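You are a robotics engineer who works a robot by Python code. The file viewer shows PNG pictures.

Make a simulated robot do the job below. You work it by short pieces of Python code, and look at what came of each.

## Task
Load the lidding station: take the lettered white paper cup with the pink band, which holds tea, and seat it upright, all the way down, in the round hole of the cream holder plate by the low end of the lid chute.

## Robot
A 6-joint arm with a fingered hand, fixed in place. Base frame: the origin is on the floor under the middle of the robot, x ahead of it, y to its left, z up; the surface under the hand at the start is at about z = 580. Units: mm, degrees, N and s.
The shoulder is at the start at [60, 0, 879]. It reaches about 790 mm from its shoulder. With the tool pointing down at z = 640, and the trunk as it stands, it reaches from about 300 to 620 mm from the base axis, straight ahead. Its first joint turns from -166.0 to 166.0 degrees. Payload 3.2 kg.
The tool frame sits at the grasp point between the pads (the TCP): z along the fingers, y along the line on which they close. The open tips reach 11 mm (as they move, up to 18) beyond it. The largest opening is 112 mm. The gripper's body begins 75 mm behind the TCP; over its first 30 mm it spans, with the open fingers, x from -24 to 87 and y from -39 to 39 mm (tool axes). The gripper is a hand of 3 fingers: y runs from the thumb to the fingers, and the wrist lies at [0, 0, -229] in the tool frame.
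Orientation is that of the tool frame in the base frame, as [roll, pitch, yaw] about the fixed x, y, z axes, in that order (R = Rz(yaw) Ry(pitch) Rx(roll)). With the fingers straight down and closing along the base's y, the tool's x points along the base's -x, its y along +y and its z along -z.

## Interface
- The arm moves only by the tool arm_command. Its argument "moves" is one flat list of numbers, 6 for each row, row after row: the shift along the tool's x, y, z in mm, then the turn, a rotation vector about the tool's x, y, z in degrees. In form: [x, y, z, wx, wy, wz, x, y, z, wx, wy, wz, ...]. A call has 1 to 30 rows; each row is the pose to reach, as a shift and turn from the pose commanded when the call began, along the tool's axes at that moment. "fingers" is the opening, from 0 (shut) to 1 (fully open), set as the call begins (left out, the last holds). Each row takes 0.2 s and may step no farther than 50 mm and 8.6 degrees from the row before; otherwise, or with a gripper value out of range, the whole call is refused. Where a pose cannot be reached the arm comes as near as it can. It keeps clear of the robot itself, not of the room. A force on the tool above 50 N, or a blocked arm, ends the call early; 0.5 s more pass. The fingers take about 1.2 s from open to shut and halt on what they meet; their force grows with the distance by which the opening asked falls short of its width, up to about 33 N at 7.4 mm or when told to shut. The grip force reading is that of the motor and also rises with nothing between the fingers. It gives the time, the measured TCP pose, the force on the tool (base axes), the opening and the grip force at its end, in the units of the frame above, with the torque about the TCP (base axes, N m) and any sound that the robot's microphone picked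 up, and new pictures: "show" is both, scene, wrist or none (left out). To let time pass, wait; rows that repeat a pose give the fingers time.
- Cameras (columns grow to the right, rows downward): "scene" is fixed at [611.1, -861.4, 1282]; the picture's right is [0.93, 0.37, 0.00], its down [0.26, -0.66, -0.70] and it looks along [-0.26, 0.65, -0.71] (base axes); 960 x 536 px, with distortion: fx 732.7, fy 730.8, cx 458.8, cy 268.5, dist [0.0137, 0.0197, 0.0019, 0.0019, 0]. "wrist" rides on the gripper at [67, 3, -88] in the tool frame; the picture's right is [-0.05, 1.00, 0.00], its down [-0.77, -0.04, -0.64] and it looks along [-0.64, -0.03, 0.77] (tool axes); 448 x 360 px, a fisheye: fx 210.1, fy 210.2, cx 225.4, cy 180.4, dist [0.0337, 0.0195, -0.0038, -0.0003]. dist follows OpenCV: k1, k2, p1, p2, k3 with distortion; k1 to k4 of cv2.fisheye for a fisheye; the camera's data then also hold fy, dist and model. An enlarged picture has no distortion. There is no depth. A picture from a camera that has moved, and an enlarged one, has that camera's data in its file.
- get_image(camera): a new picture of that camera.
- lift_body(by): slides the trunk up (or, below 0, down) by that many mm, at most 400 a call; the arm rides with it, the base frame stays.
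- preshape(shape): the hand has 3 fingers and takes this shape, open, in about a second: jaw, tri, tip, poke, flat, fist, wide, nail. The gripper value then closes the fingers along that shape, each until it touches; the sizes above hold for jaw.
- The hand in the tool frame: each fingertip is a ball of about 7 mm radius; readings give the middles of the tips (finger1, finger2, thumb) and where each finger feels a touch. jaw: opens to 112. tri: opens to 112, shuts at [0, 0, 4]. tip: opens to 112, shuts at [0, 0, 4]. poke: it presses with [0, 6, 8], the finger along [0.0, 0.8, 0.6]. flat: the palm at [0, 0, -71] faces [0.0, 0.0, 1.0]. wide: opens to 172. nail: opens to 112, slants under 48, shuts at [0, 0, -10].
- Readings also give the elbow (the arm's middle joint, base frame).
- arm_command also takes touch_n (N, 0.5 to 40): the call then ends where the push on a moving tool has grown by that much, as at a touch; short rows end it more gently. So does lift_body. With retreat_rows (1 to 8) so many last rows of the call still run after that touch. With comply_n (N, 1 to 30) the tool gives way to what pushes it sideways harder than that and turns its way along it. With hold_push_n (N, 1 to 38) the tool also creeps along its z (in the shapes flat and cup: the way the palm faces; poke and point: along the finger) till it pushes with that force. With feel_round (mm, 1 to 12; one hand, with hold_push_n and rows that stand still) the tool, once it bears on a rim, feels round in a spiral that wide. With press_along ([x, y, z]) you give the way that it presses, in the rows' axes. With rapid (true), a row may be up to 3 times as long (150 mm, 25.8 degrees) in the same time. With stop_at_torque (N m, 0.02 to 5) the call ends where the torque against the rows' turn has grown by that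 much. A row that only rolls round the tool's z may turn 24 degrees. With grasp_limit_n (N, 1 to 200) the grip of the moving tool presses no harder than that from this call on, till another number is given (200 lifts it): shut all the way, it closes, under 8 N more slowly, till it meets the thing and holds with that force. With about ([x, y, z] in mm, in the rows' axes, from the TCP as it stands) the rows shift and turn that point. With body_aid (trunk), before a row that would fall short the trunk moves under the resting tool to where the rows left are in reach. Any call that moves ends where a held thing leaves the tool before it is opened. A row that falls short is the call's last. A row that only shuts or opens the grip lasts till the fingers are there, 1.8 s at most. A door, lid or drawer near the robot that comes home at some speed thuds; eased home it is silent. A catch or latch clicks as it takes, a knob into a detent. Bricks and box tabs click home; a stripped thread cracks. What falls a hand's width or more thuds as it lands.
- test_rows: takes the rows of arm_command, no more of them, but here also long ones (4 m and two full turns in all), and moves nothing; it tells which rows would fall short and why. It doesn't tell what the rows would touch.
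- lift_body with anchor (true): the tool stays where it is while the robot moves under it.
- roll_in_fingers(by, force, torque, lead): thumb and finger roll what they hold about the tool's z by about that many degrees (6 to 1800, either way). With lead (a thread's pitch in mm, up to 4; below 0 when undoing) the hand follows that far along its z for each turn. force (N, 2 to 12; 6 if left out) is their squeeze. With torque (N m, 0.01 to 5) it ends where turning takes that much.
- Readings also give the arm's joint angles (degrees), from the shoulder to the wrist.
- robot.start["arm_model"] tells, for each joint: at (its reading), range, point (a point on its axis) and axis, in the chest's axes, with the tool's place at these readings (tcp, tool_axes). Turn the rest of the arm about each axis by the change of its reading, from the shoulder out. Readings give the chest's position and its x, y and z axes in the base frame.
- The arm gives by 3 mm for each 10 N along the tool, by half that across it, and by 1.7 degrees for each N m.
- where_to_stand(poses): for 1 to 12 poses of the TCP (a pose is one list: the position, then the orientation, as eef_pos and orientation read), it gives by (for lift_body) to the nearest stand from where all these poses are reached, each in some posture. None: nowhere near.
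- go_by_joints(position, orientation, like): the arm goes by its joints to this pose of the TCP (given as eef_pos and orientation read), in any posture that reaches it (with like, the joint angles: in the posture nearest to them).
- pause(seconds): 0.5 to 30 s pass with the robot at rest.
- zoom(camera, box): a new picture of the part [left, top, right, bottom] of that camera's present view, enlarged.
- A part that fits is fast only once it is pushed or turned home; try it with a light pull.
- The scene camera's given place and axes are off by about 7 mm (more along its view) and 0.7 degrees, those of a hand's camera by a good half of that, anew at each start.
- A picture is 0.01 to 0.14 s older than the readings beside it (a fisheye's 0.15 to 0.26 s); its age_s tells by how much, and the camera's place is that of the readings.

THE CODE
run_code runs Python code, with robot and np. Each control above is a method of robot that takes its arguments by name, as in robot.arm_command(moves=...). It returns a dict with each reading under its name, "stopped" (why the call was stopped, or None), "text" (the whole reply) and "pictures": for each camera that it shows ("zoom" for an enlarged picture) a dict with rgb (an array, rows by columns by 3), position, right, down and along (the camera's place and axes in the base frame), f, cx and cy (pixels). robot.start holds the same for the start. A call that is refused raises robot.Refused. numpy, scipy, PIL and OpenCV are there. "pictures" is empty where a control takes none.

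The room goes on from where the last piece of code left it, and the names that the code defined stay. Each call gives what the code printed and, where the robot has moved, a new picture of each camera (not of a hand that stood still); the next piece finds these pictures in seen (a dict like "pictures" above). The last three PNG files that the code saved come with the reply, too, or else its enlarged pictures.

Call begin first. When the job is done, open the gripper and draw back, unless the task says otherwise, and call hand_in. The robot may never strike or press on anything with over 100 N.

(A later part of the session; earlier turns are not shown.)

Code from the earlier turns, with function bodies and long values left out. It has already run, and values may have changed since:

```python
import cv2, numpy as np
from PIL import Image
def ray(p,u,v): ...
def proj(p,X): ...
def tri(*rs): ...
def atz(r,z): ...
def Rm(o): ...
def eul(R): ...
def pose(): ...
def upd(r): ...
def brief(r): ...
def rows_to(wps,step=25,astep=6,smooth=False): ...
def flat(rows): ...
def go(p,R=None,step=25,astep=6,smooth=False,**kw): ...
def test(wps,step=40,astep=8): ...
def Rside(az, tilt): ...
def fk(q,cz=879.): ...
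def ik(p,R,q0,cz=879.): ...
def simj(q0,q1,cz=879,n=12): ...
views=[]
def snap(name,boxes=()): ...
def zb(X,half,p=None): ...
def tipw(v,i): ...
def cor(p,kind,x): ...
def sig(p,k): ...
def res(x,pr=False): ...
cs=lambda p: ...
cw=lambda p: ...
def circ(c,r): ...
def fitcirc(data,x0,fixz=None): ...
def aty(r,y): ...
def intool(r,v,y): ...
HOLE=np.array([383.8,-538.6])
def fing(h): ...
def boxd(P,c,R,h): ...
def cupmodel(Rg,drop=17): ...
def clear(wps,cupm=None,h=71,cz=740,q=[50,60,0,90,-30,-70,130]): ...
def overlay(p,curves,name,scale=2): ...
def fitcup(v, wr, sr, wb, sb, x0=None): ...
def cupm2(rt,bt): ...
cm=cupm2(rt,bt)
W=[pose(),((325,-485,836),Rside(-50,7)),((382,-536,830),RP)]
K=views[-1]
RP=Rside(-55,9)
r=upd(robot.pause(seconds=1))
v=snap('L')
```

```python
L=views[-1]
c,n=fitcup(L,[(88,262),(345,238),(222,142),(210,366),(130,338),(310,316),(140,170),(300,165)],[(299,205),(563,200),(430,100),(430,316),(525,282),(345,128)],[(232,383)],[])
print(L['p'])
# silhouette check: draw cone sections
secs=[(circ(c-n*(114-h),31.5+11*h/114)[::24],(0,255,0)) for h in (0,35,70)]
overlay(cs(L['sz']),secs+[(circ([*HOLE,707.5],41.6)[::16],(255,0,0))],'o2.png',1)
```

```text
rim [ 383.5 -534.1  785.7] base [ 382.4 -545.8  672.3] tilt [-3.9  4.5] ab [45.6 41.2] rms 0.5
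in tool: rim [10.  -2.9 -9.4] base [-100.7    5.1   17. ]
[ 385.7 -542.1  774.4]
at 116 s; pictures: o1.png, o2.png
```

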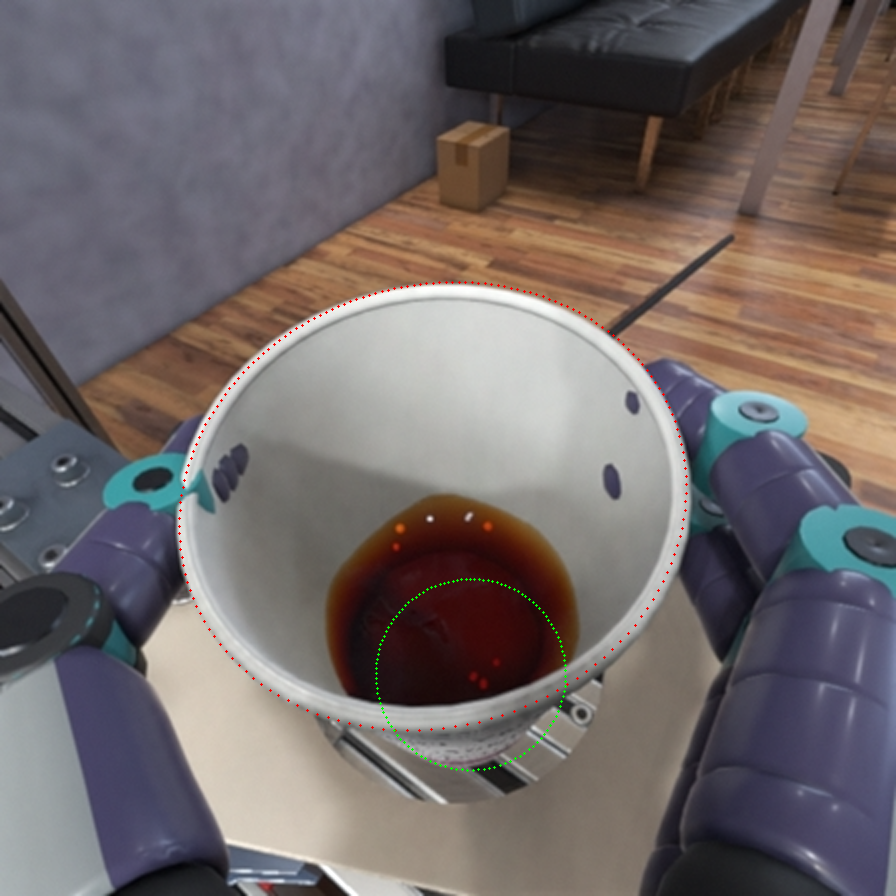

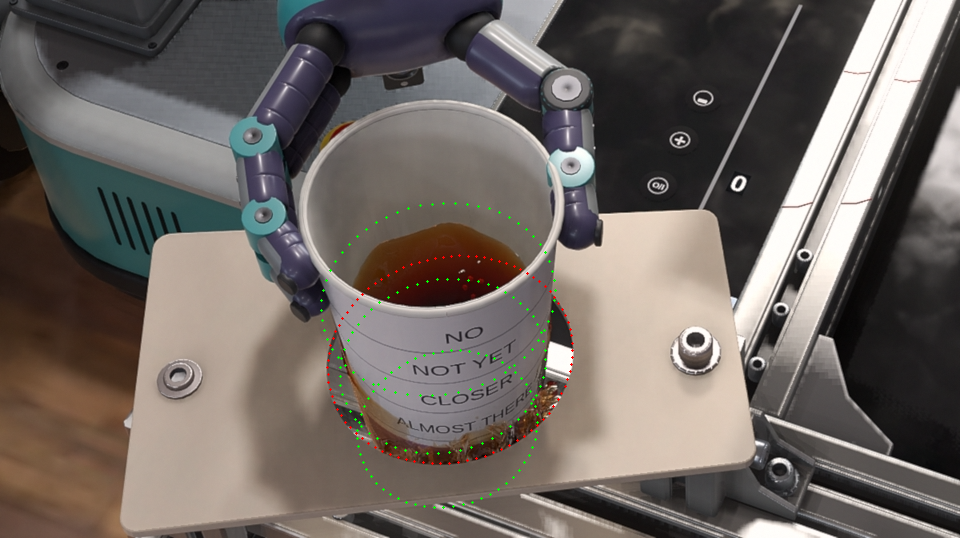

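```python
go((385.5,-542,740),RP,step=2.5,touch_n=2)
r=upd(robot.pause(seconds=1.5));print(r['mean force'],r['grip_width'],r['touch'],r.get('sound'))
v=snap('M');zb(v['p']+v['R']@[0,0,0],130);v['sz']=robot.zoom(camera='scene',box=[250,290,510,490])['pictures']['zoom']
```

```text
t 122.7 pos [385.3, -542.5, 739.6] ori [-179.1, -80.9, -55.8] F [0.7, 0.5, -0.5] T [-0.03, -0.04, 0.02] w 70.2 gf 3.0 J [61.2, 39.5, 0.0, 100.8, 3.3, -48.5, 108.9] chest z 749.4 stopped None
[-0.11, -0.03, -1.72] 70.2 [[11.6, 37.9, 1.9], [-9.9, 34.9, 3.8], [0.6, -39.9, -6.3]] None
at 125 s; pictures: scene, wrist, 146_zoom.png, 147_zoom.png
```

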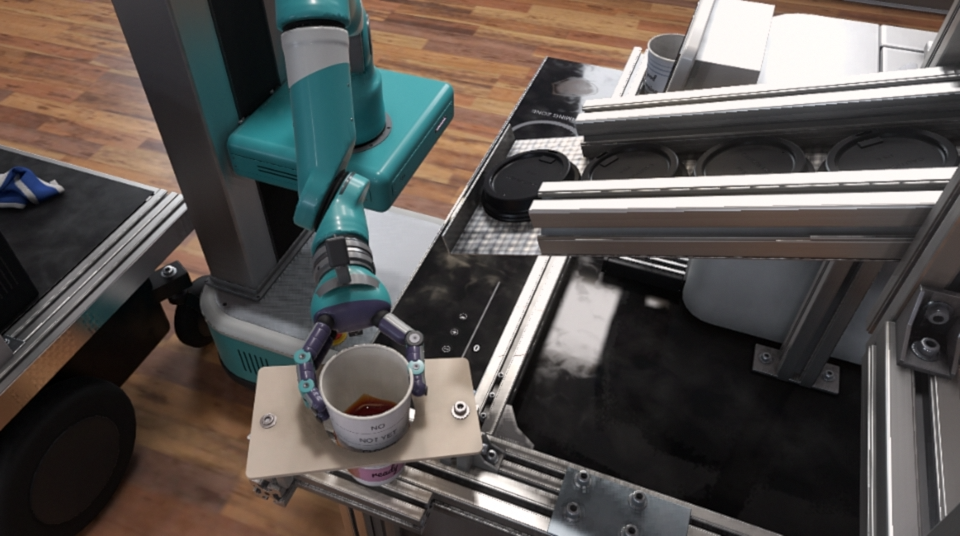

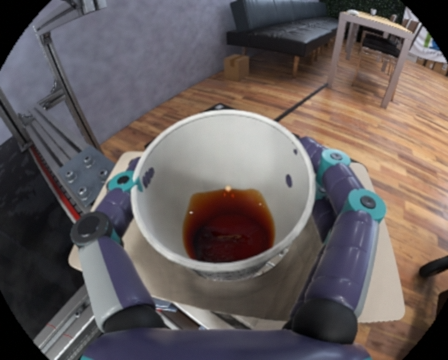

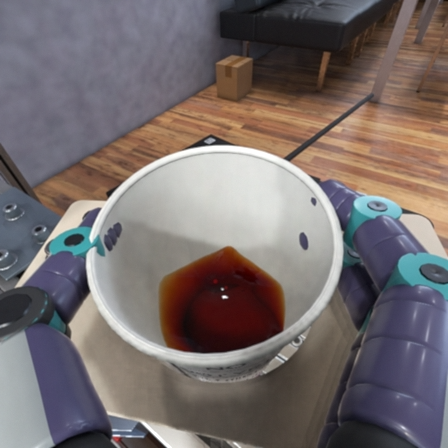

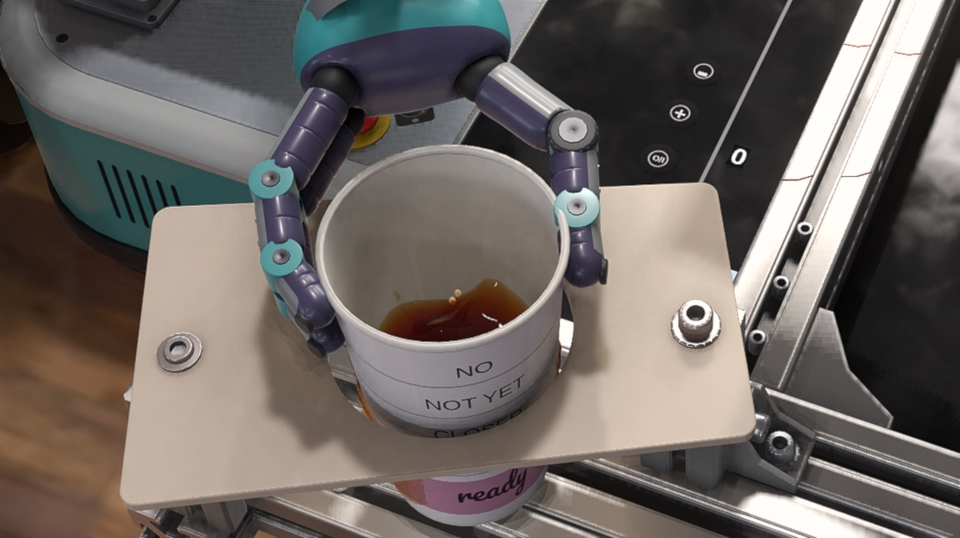

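```python
M=views[-1]
c,n=fitcup(M,[(85,265),(342,240),(222,145),(210,366),(130,340),(310,313)],[(315,250),(570,236),(440,145),(440,351),(535,314),(360,172)],[],[(468,527),(420,512),(515,512)])
z=740
for i in range(8):
    z-=2
    r=go((385.5,-542,z),RP,step=1,touch_n=2.5)
    st_=r['stopped']
    r=upd(robot.pause(seconds=1.5));print('   ',r['eef_pos'],r['mean force'],r['grip_width'],r['touch'])
    if st_ or r['mean force'][2]>-0.4: break
v=snap('N');zb(v['p']+v['R']@[0,0,0],130);v['sz']=robot.zoom(camera='scene',box=[250,300,510,500])['pictures']['zoom']
Image.fromarray(v['z'][0]['rgb']).save('a.png');Image.fromarray(v['sz']['rgb']).save('b.png')
```

```text
rim [ 383.4 -534.1  750. ] base [ 387.  -542.6  636.4] tilt [-1.   4.5] ab [44.1 41.3] rms 0.53
in tool: rim [ 9.  -3.3 -9.5] base [-101.8   -1.    17.2]
t 129.7 pos [387.4, -541.2, 739.6] ori [177.9, -80.7, -53.2] F [0.7, -0.5, -1.3] T [0.0, 0.01, 0.0] w 70.2 gf 3.5 J [60.7, 39.5, 0.0, 101.0, 4.8, -48.4, 107.4] chest z 749.4 stopped None
    [387.3, -541.2, 739.5] [-0.11, -0.31, -1.46] 70.3 [[12.0, 37.9, 1.8], [-10.0, 34.1, 4.5], [1.2, -39.9, -6.0]]
t 132.8 pos [384.6, -541.8, 735.9] ori [-178.9, -81.0, -56.1] F [-0.5, 0.0, -2.1] T [-0.04, 0.01, -0.03] w 70.3 gf 4.1 J [61.5, 39.9, 0.0, 101.1, 3.2, -49.3, 109.3] chest z 749.4 stopped None
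    [384.7, -541.7, 735.9] [0.02, 0.09, -1.54] 70.3 [[12.4, 37.9, 2.2], [-9.8, 35.4, 4.6], [1.4, -39.6, -5.9]]
t 135.3 pos [385.4, -542.6, 734.6] ori [-178.9, -81.0, -56.1] F [-0.4, 0.6, -0.7] T [0.04, -0.02, -0.02] w 70.3 gf 3.3 J [61.4, 40.2, 0.0, 101.0, 3.5, -49.6, 109.2] chest z 749.4 stopped None
    [385.3, -542.5, 734.4] [0.36, -0.4, 0.39] 70.3 [[11.7, 37.9, 1.8], [-9.5, 35.0, 4.1], [1.1, -40.0, -6.2]]
at 137 s; pictures: scene, wrist, o2.png, a.png, b.png
```

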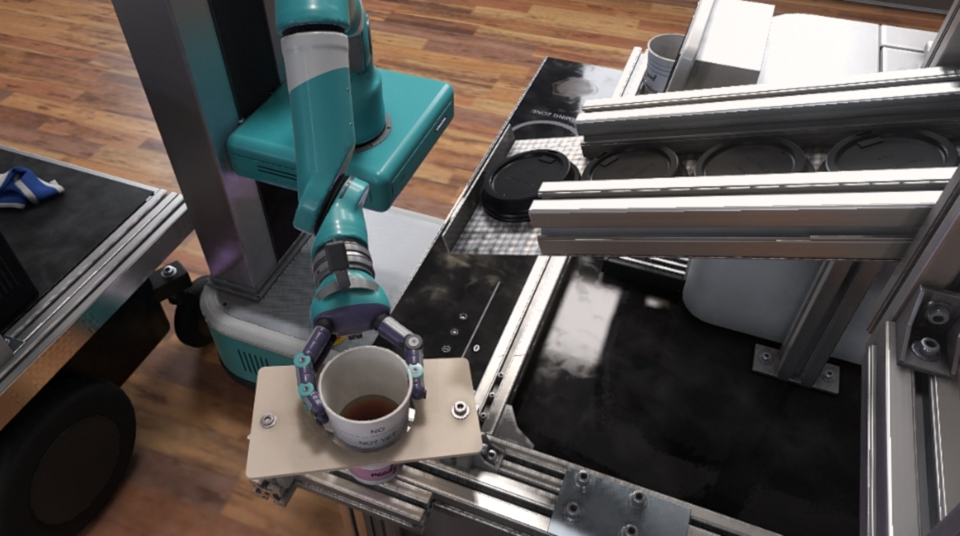

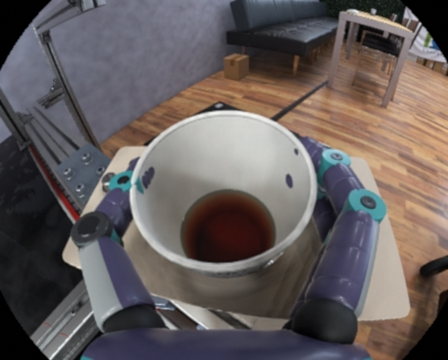

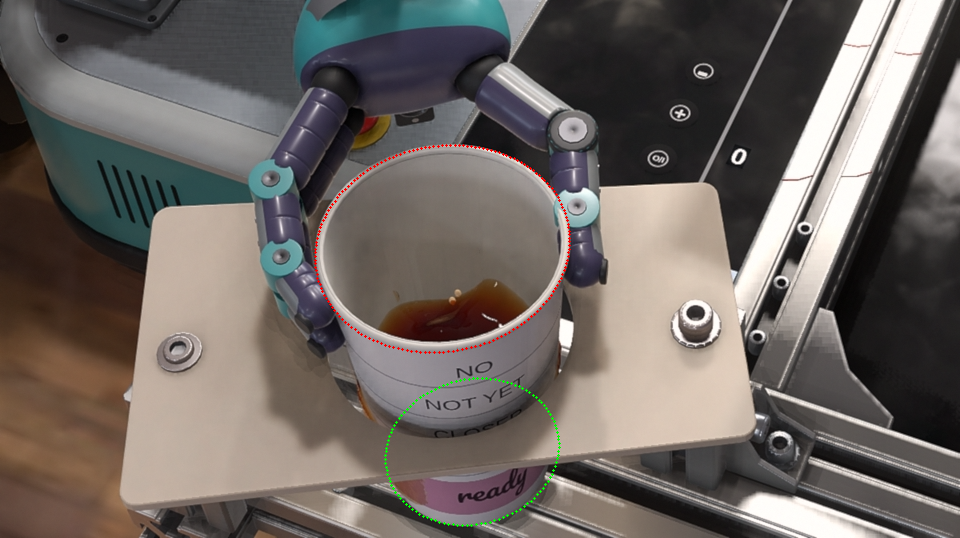

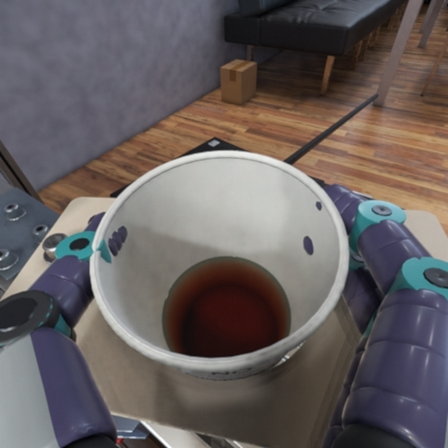

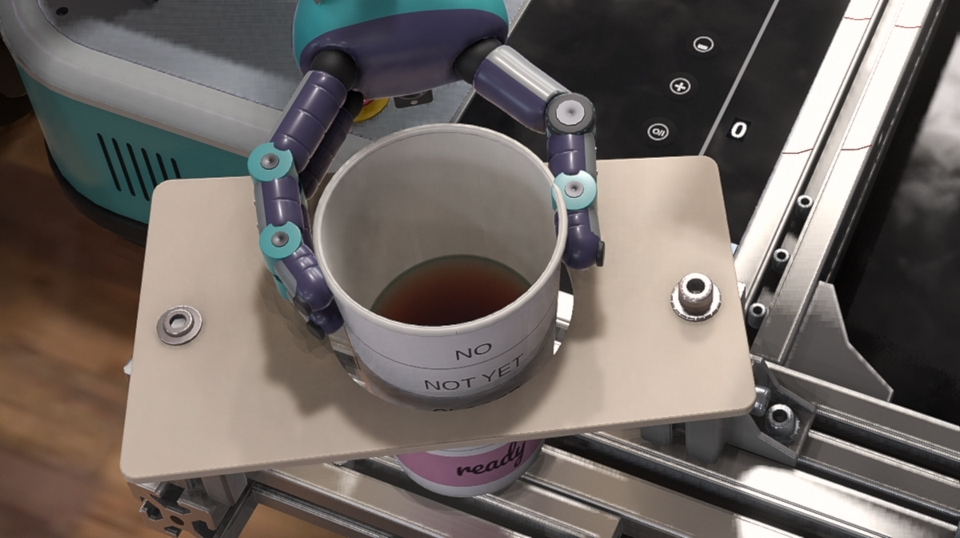

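```python
N=views[-1]
c,n=fitcup(N,[(89,272),(349,249),(222,152),(210,373),(130,343),(310,327)],[(312,228),(567,215),(440,123),(440,335),(533,296),(357,150)],[],[(466,498),(420,484),(512,484)])
```

```text
rim [ 381.4 -533.8  744.6] base [ 384.1 -539.2  630.7] tilt [-0.4  3. ] ab [44.7 41.8] rms 0.49
in tool: rim [  8.6  -1.9 -10.8] base [-102.9   -0.6   12.9]
at 137 s; pictures: o1.png, o2.png
```

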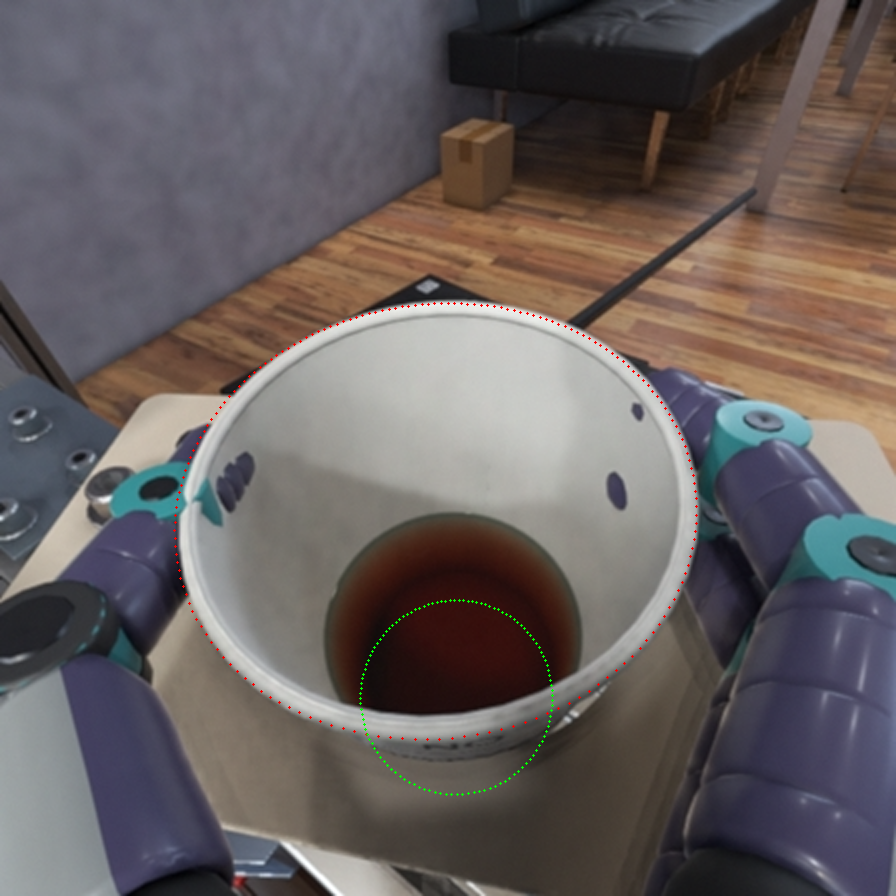

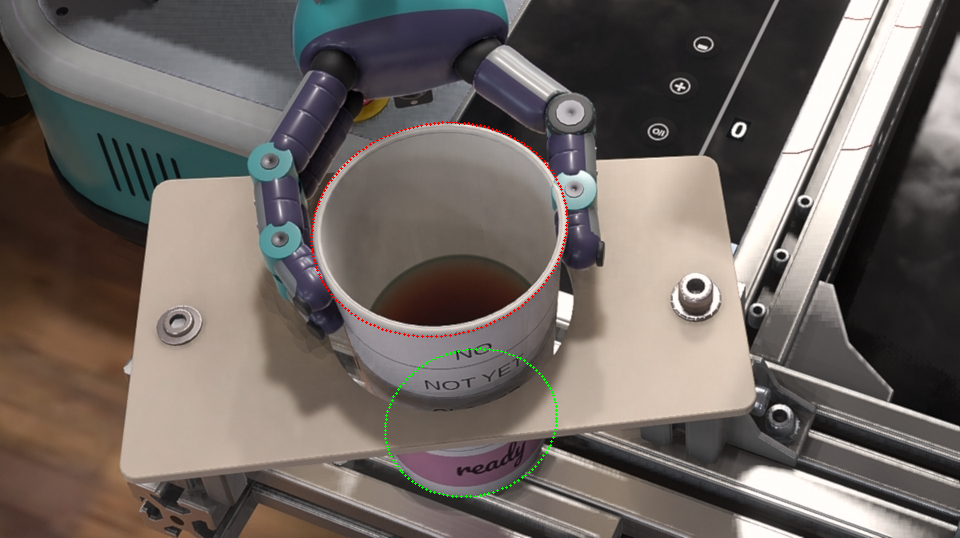

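```python
for w in (76,82,88,96,106):
    r=upd(robot.arm_command(moves=[0]*6*3,fingers=w/112));print(w,r['grip_width'],r['grip_force'],r.get('mean force'),r.get('touch'),r.get('sound'),r['stopped'])
r=upd(robot.pause(seconds=1));brief(r)
v=snap('O');zb(v['p']+v['R']@[0,0,0],130);v['sz']=robot.zoom(camera='scene',box=[250,300,510,500])['pictures']['zoom']
```

```text
76 74.5 0.0 [0.21, -0.5, 0.27] None None None
82 80.7 0.1 [-0.21, -0.08, -0.11] [[10.5, 43.5, 2.9], None, None] None None
88 87.8 0.1 [-0.01, -0.11, -0.05] None None None
96 95.2 0.0 [-0.23, -0.18, -0.14] None None None
106 105.8 0.0 [0.04, -0.08, 0.1] None None None
t 143.3 pos [385.2, -542.4, 734.4] ori [-178.8, -80.9, -55.8] F [-0.3, -0.7, -0.6] T [0.01, -0.01, 0.02] w 105.8 gf 0.0 J [61.4, 40.2, 0.0, 101.0, 3.5, -49.6, 109.2] chest z 749.4 stopped None
at 143 s; pictures: scene, wrist, 168_zoom.png, 169_zoom.png
```

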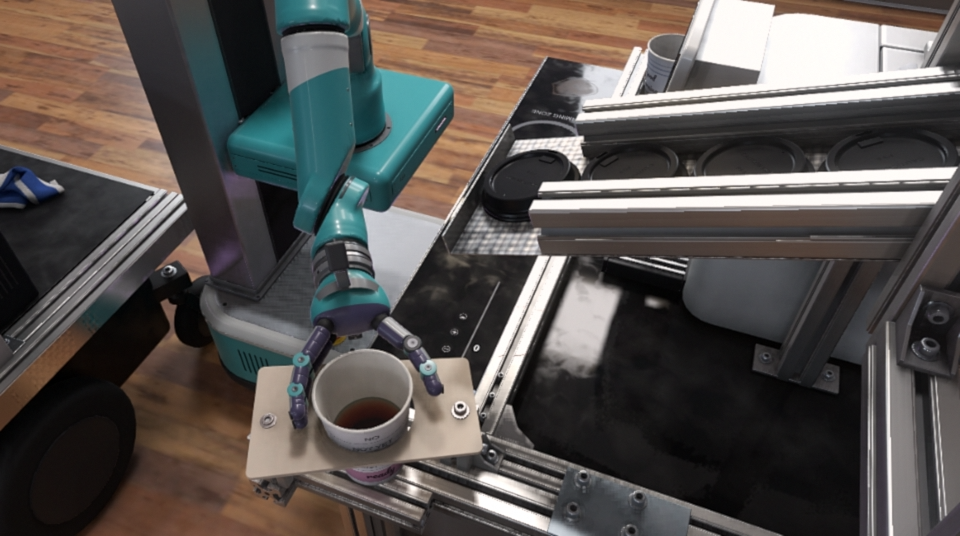

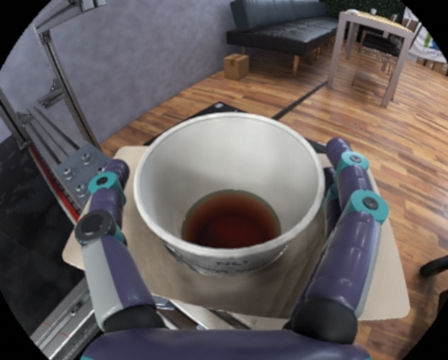

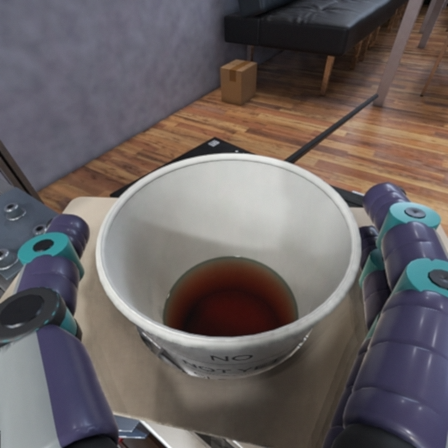

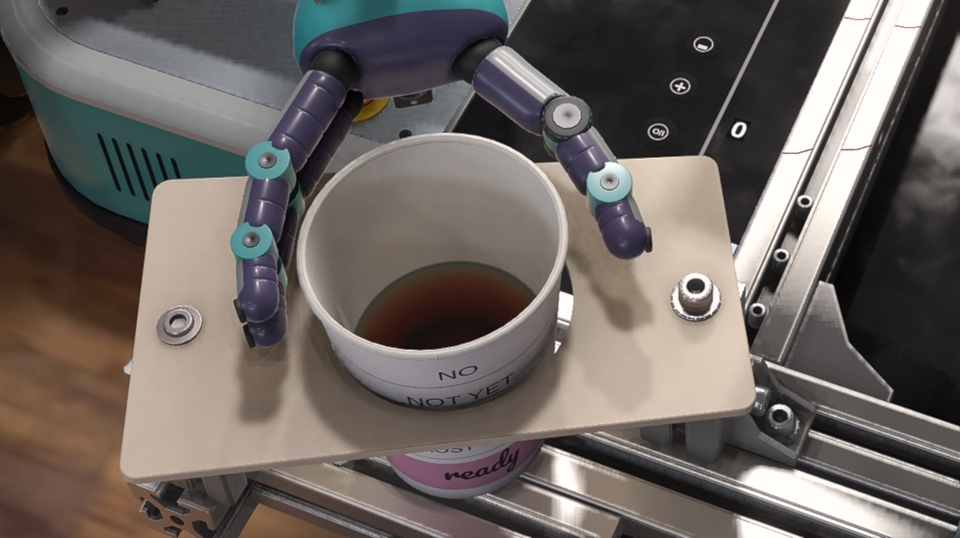

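```python
r=upd(robot.arm_command(moves=[0]*6*2,fingers=1.0))
p0,R0=pose()
W=[pose(),(p0-75*RP[:,2]+[0,0,4],RP),(p0-110*RP[:,2]+[-10,0,40],RP)]
clear(W,None,71,749)
for p,R in W[1:]:
    r=go(p,R,step=6,smooth=True,touch_n=3)
    if r['stopped']: break
r=upd(robot.pause(seconds=2))
v=snap('P');zb([384,-539,700],80);v['sz']=robot.zoom(camera='scene',box=[250,310,510,500])['pictures']['zoom']
```

```text
[ 342.7 -481.7  750.1] [ 62.8  28.6   0.  120.5   5.8 -59.  111. ] 0.0 {'body/plate': 18, 'fing/plate': 6}
[ 312.9 -453.4  791.6] [ 65.4  16.9   0.  128.1   0.3 -54.6 112.6] 0.0 {'fing/plate': 22}
t 148.6 pos [342.1, -481.2, 748.3] ori [178.8, -81.2, -53.6] F [-0.6, 0.5, 0.0] T [-0.04, 0.0, 0.0] w 111.7 gf 0.1 J [62.7, 28.7, 0.0, 120.9, 6.1, -59.8, 110.9] chest z 749.4 stopped None
t 152.2 pos [314.0, -452.7, 793.6] ori [178.7, -81.3, -53.5] F [-1.1, 0.3, 0.3] T [-0.01, 0.04, -0.04] w 111.7 gf 0.1 J [65.3, 16.8, 0.0, 128.3, 0.5, -54.9, 112.4] chest z 749.4 stopped None
at 154 s; pictures: scene, wrist, 177_zoom.png, 178_zoom.png
```

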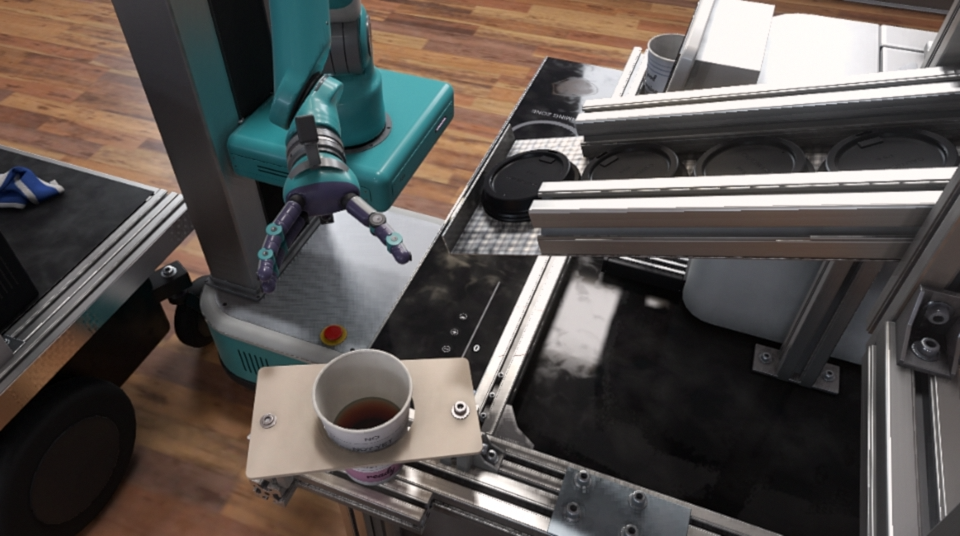

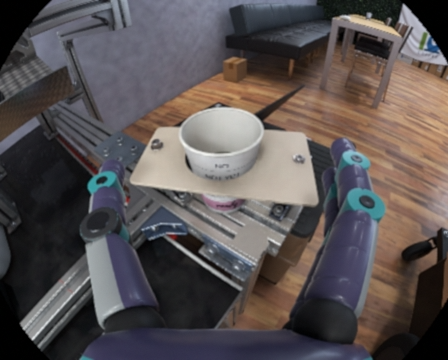

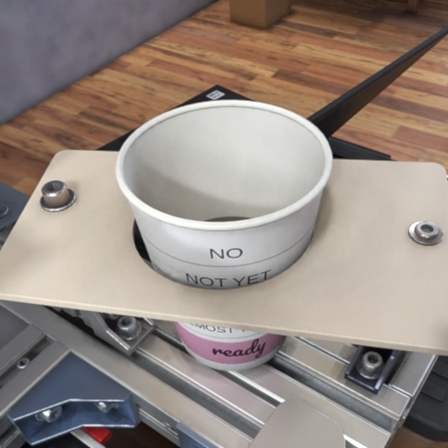

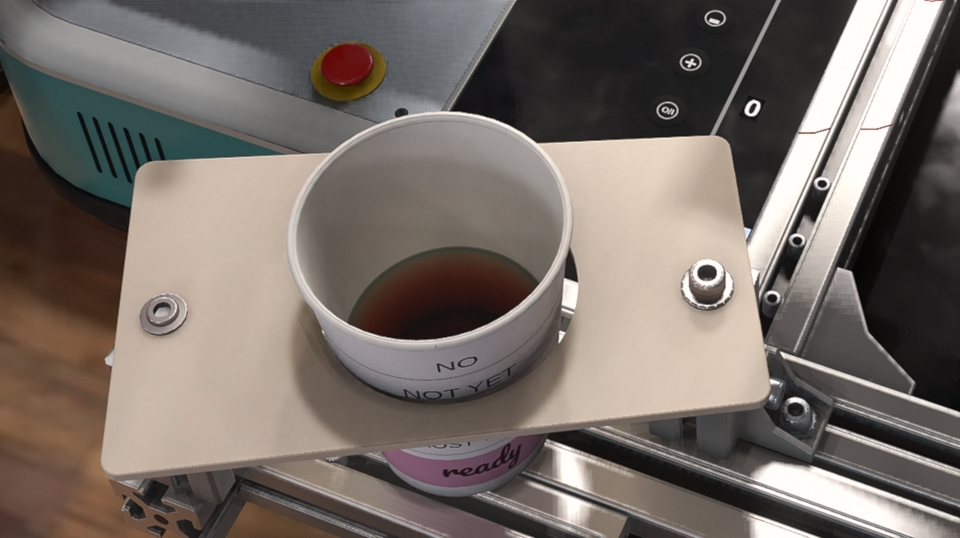

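```python
P=views[-1]
c,n=fitcup(P,[(115,168),(333,157),(228,99),(215,230),(150,212),(305,203)],[(288,240),(573,222),(435,112),(430,349),(533,304),(335,145)],[(232,371),(200,361),(265,361)],[(461,497),(410,484),(510,483)],x0=np.r_[382,-540,743,0,0,45,44])
print('lean',np.degrees(np.arccos(n[2])))
zz=robot.zoom(camera='scene',box=[380,230,740,470])['pictures']['zoom'];Image.fromarray(zz['rgb']).save('a.png')
```

```text
rim [ 381.9 -539.2  743.4] base [ 382.2 -539.5  629.4] tilt [0.1 0.2] ab [45.2 44.4] rms 0.35
in tool: rim [-33.   -6.1 116.1] base [-145.6   -6.6  133.8]
lean 0.22260008800808356
at 154 s; pictures: o1.png, o2.png, a.png
```

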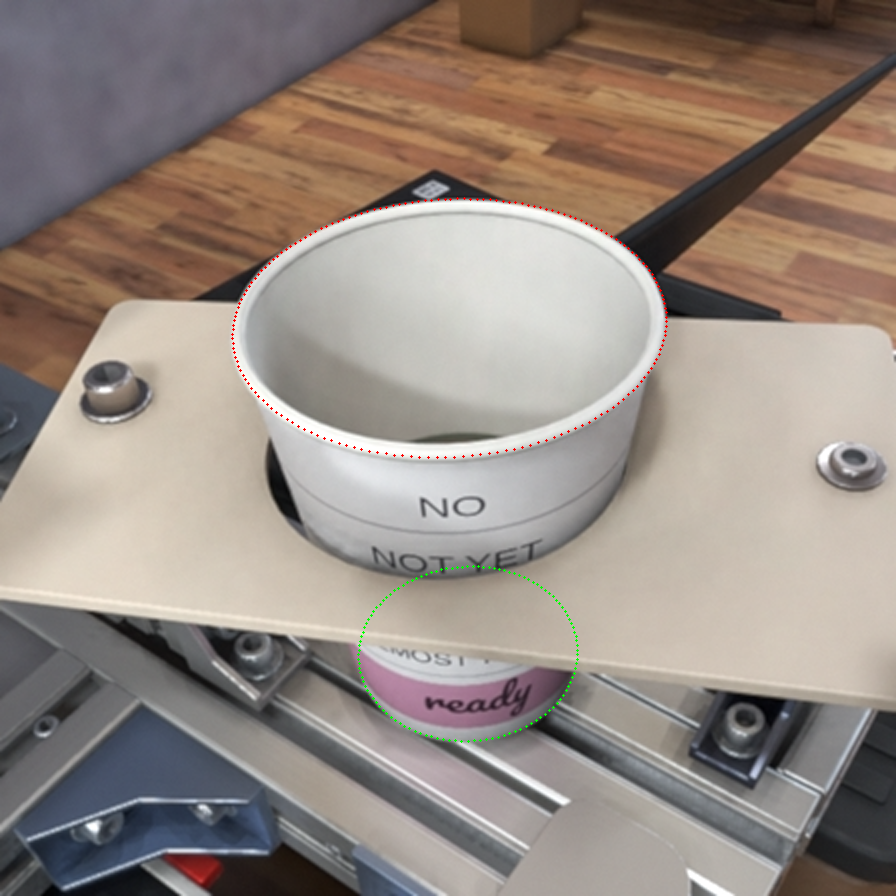

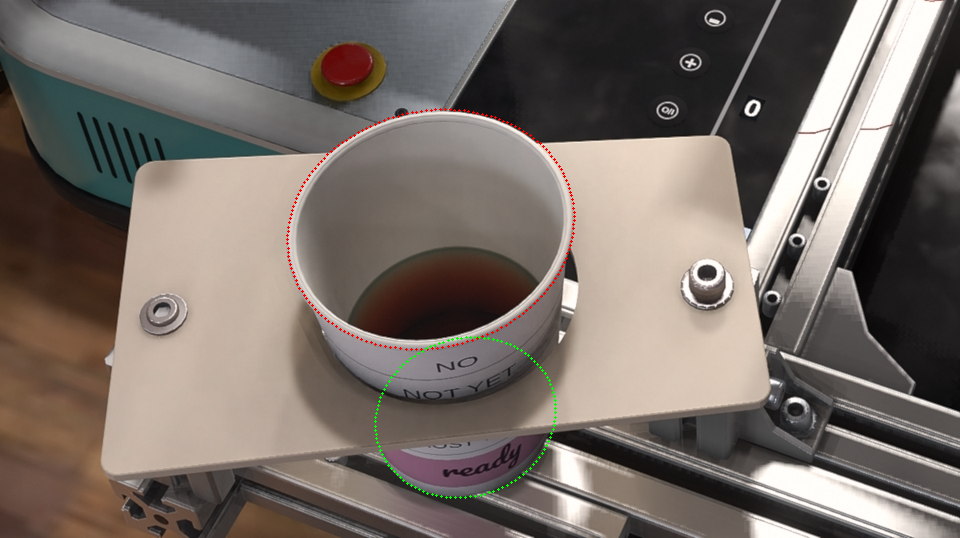

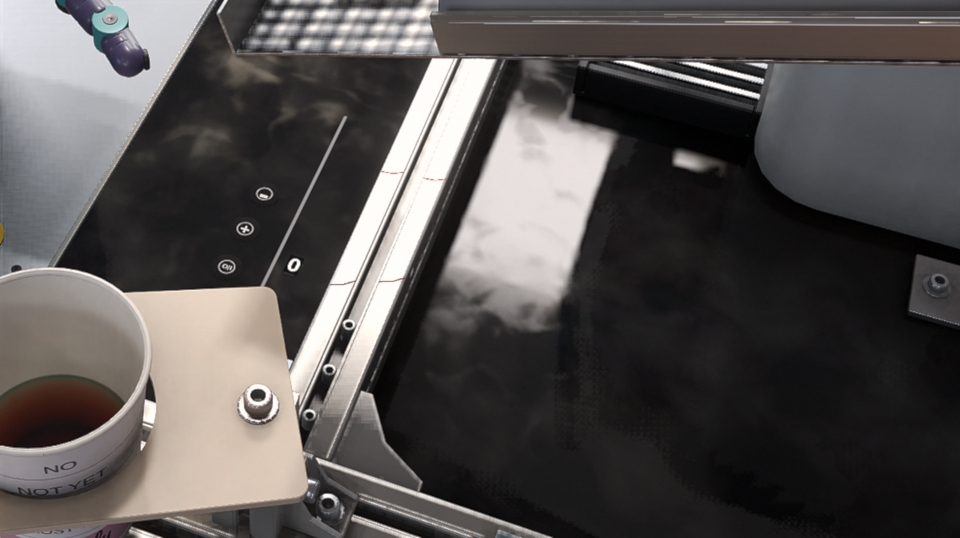

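Request:
hand_in()

```text
Handed in.
```

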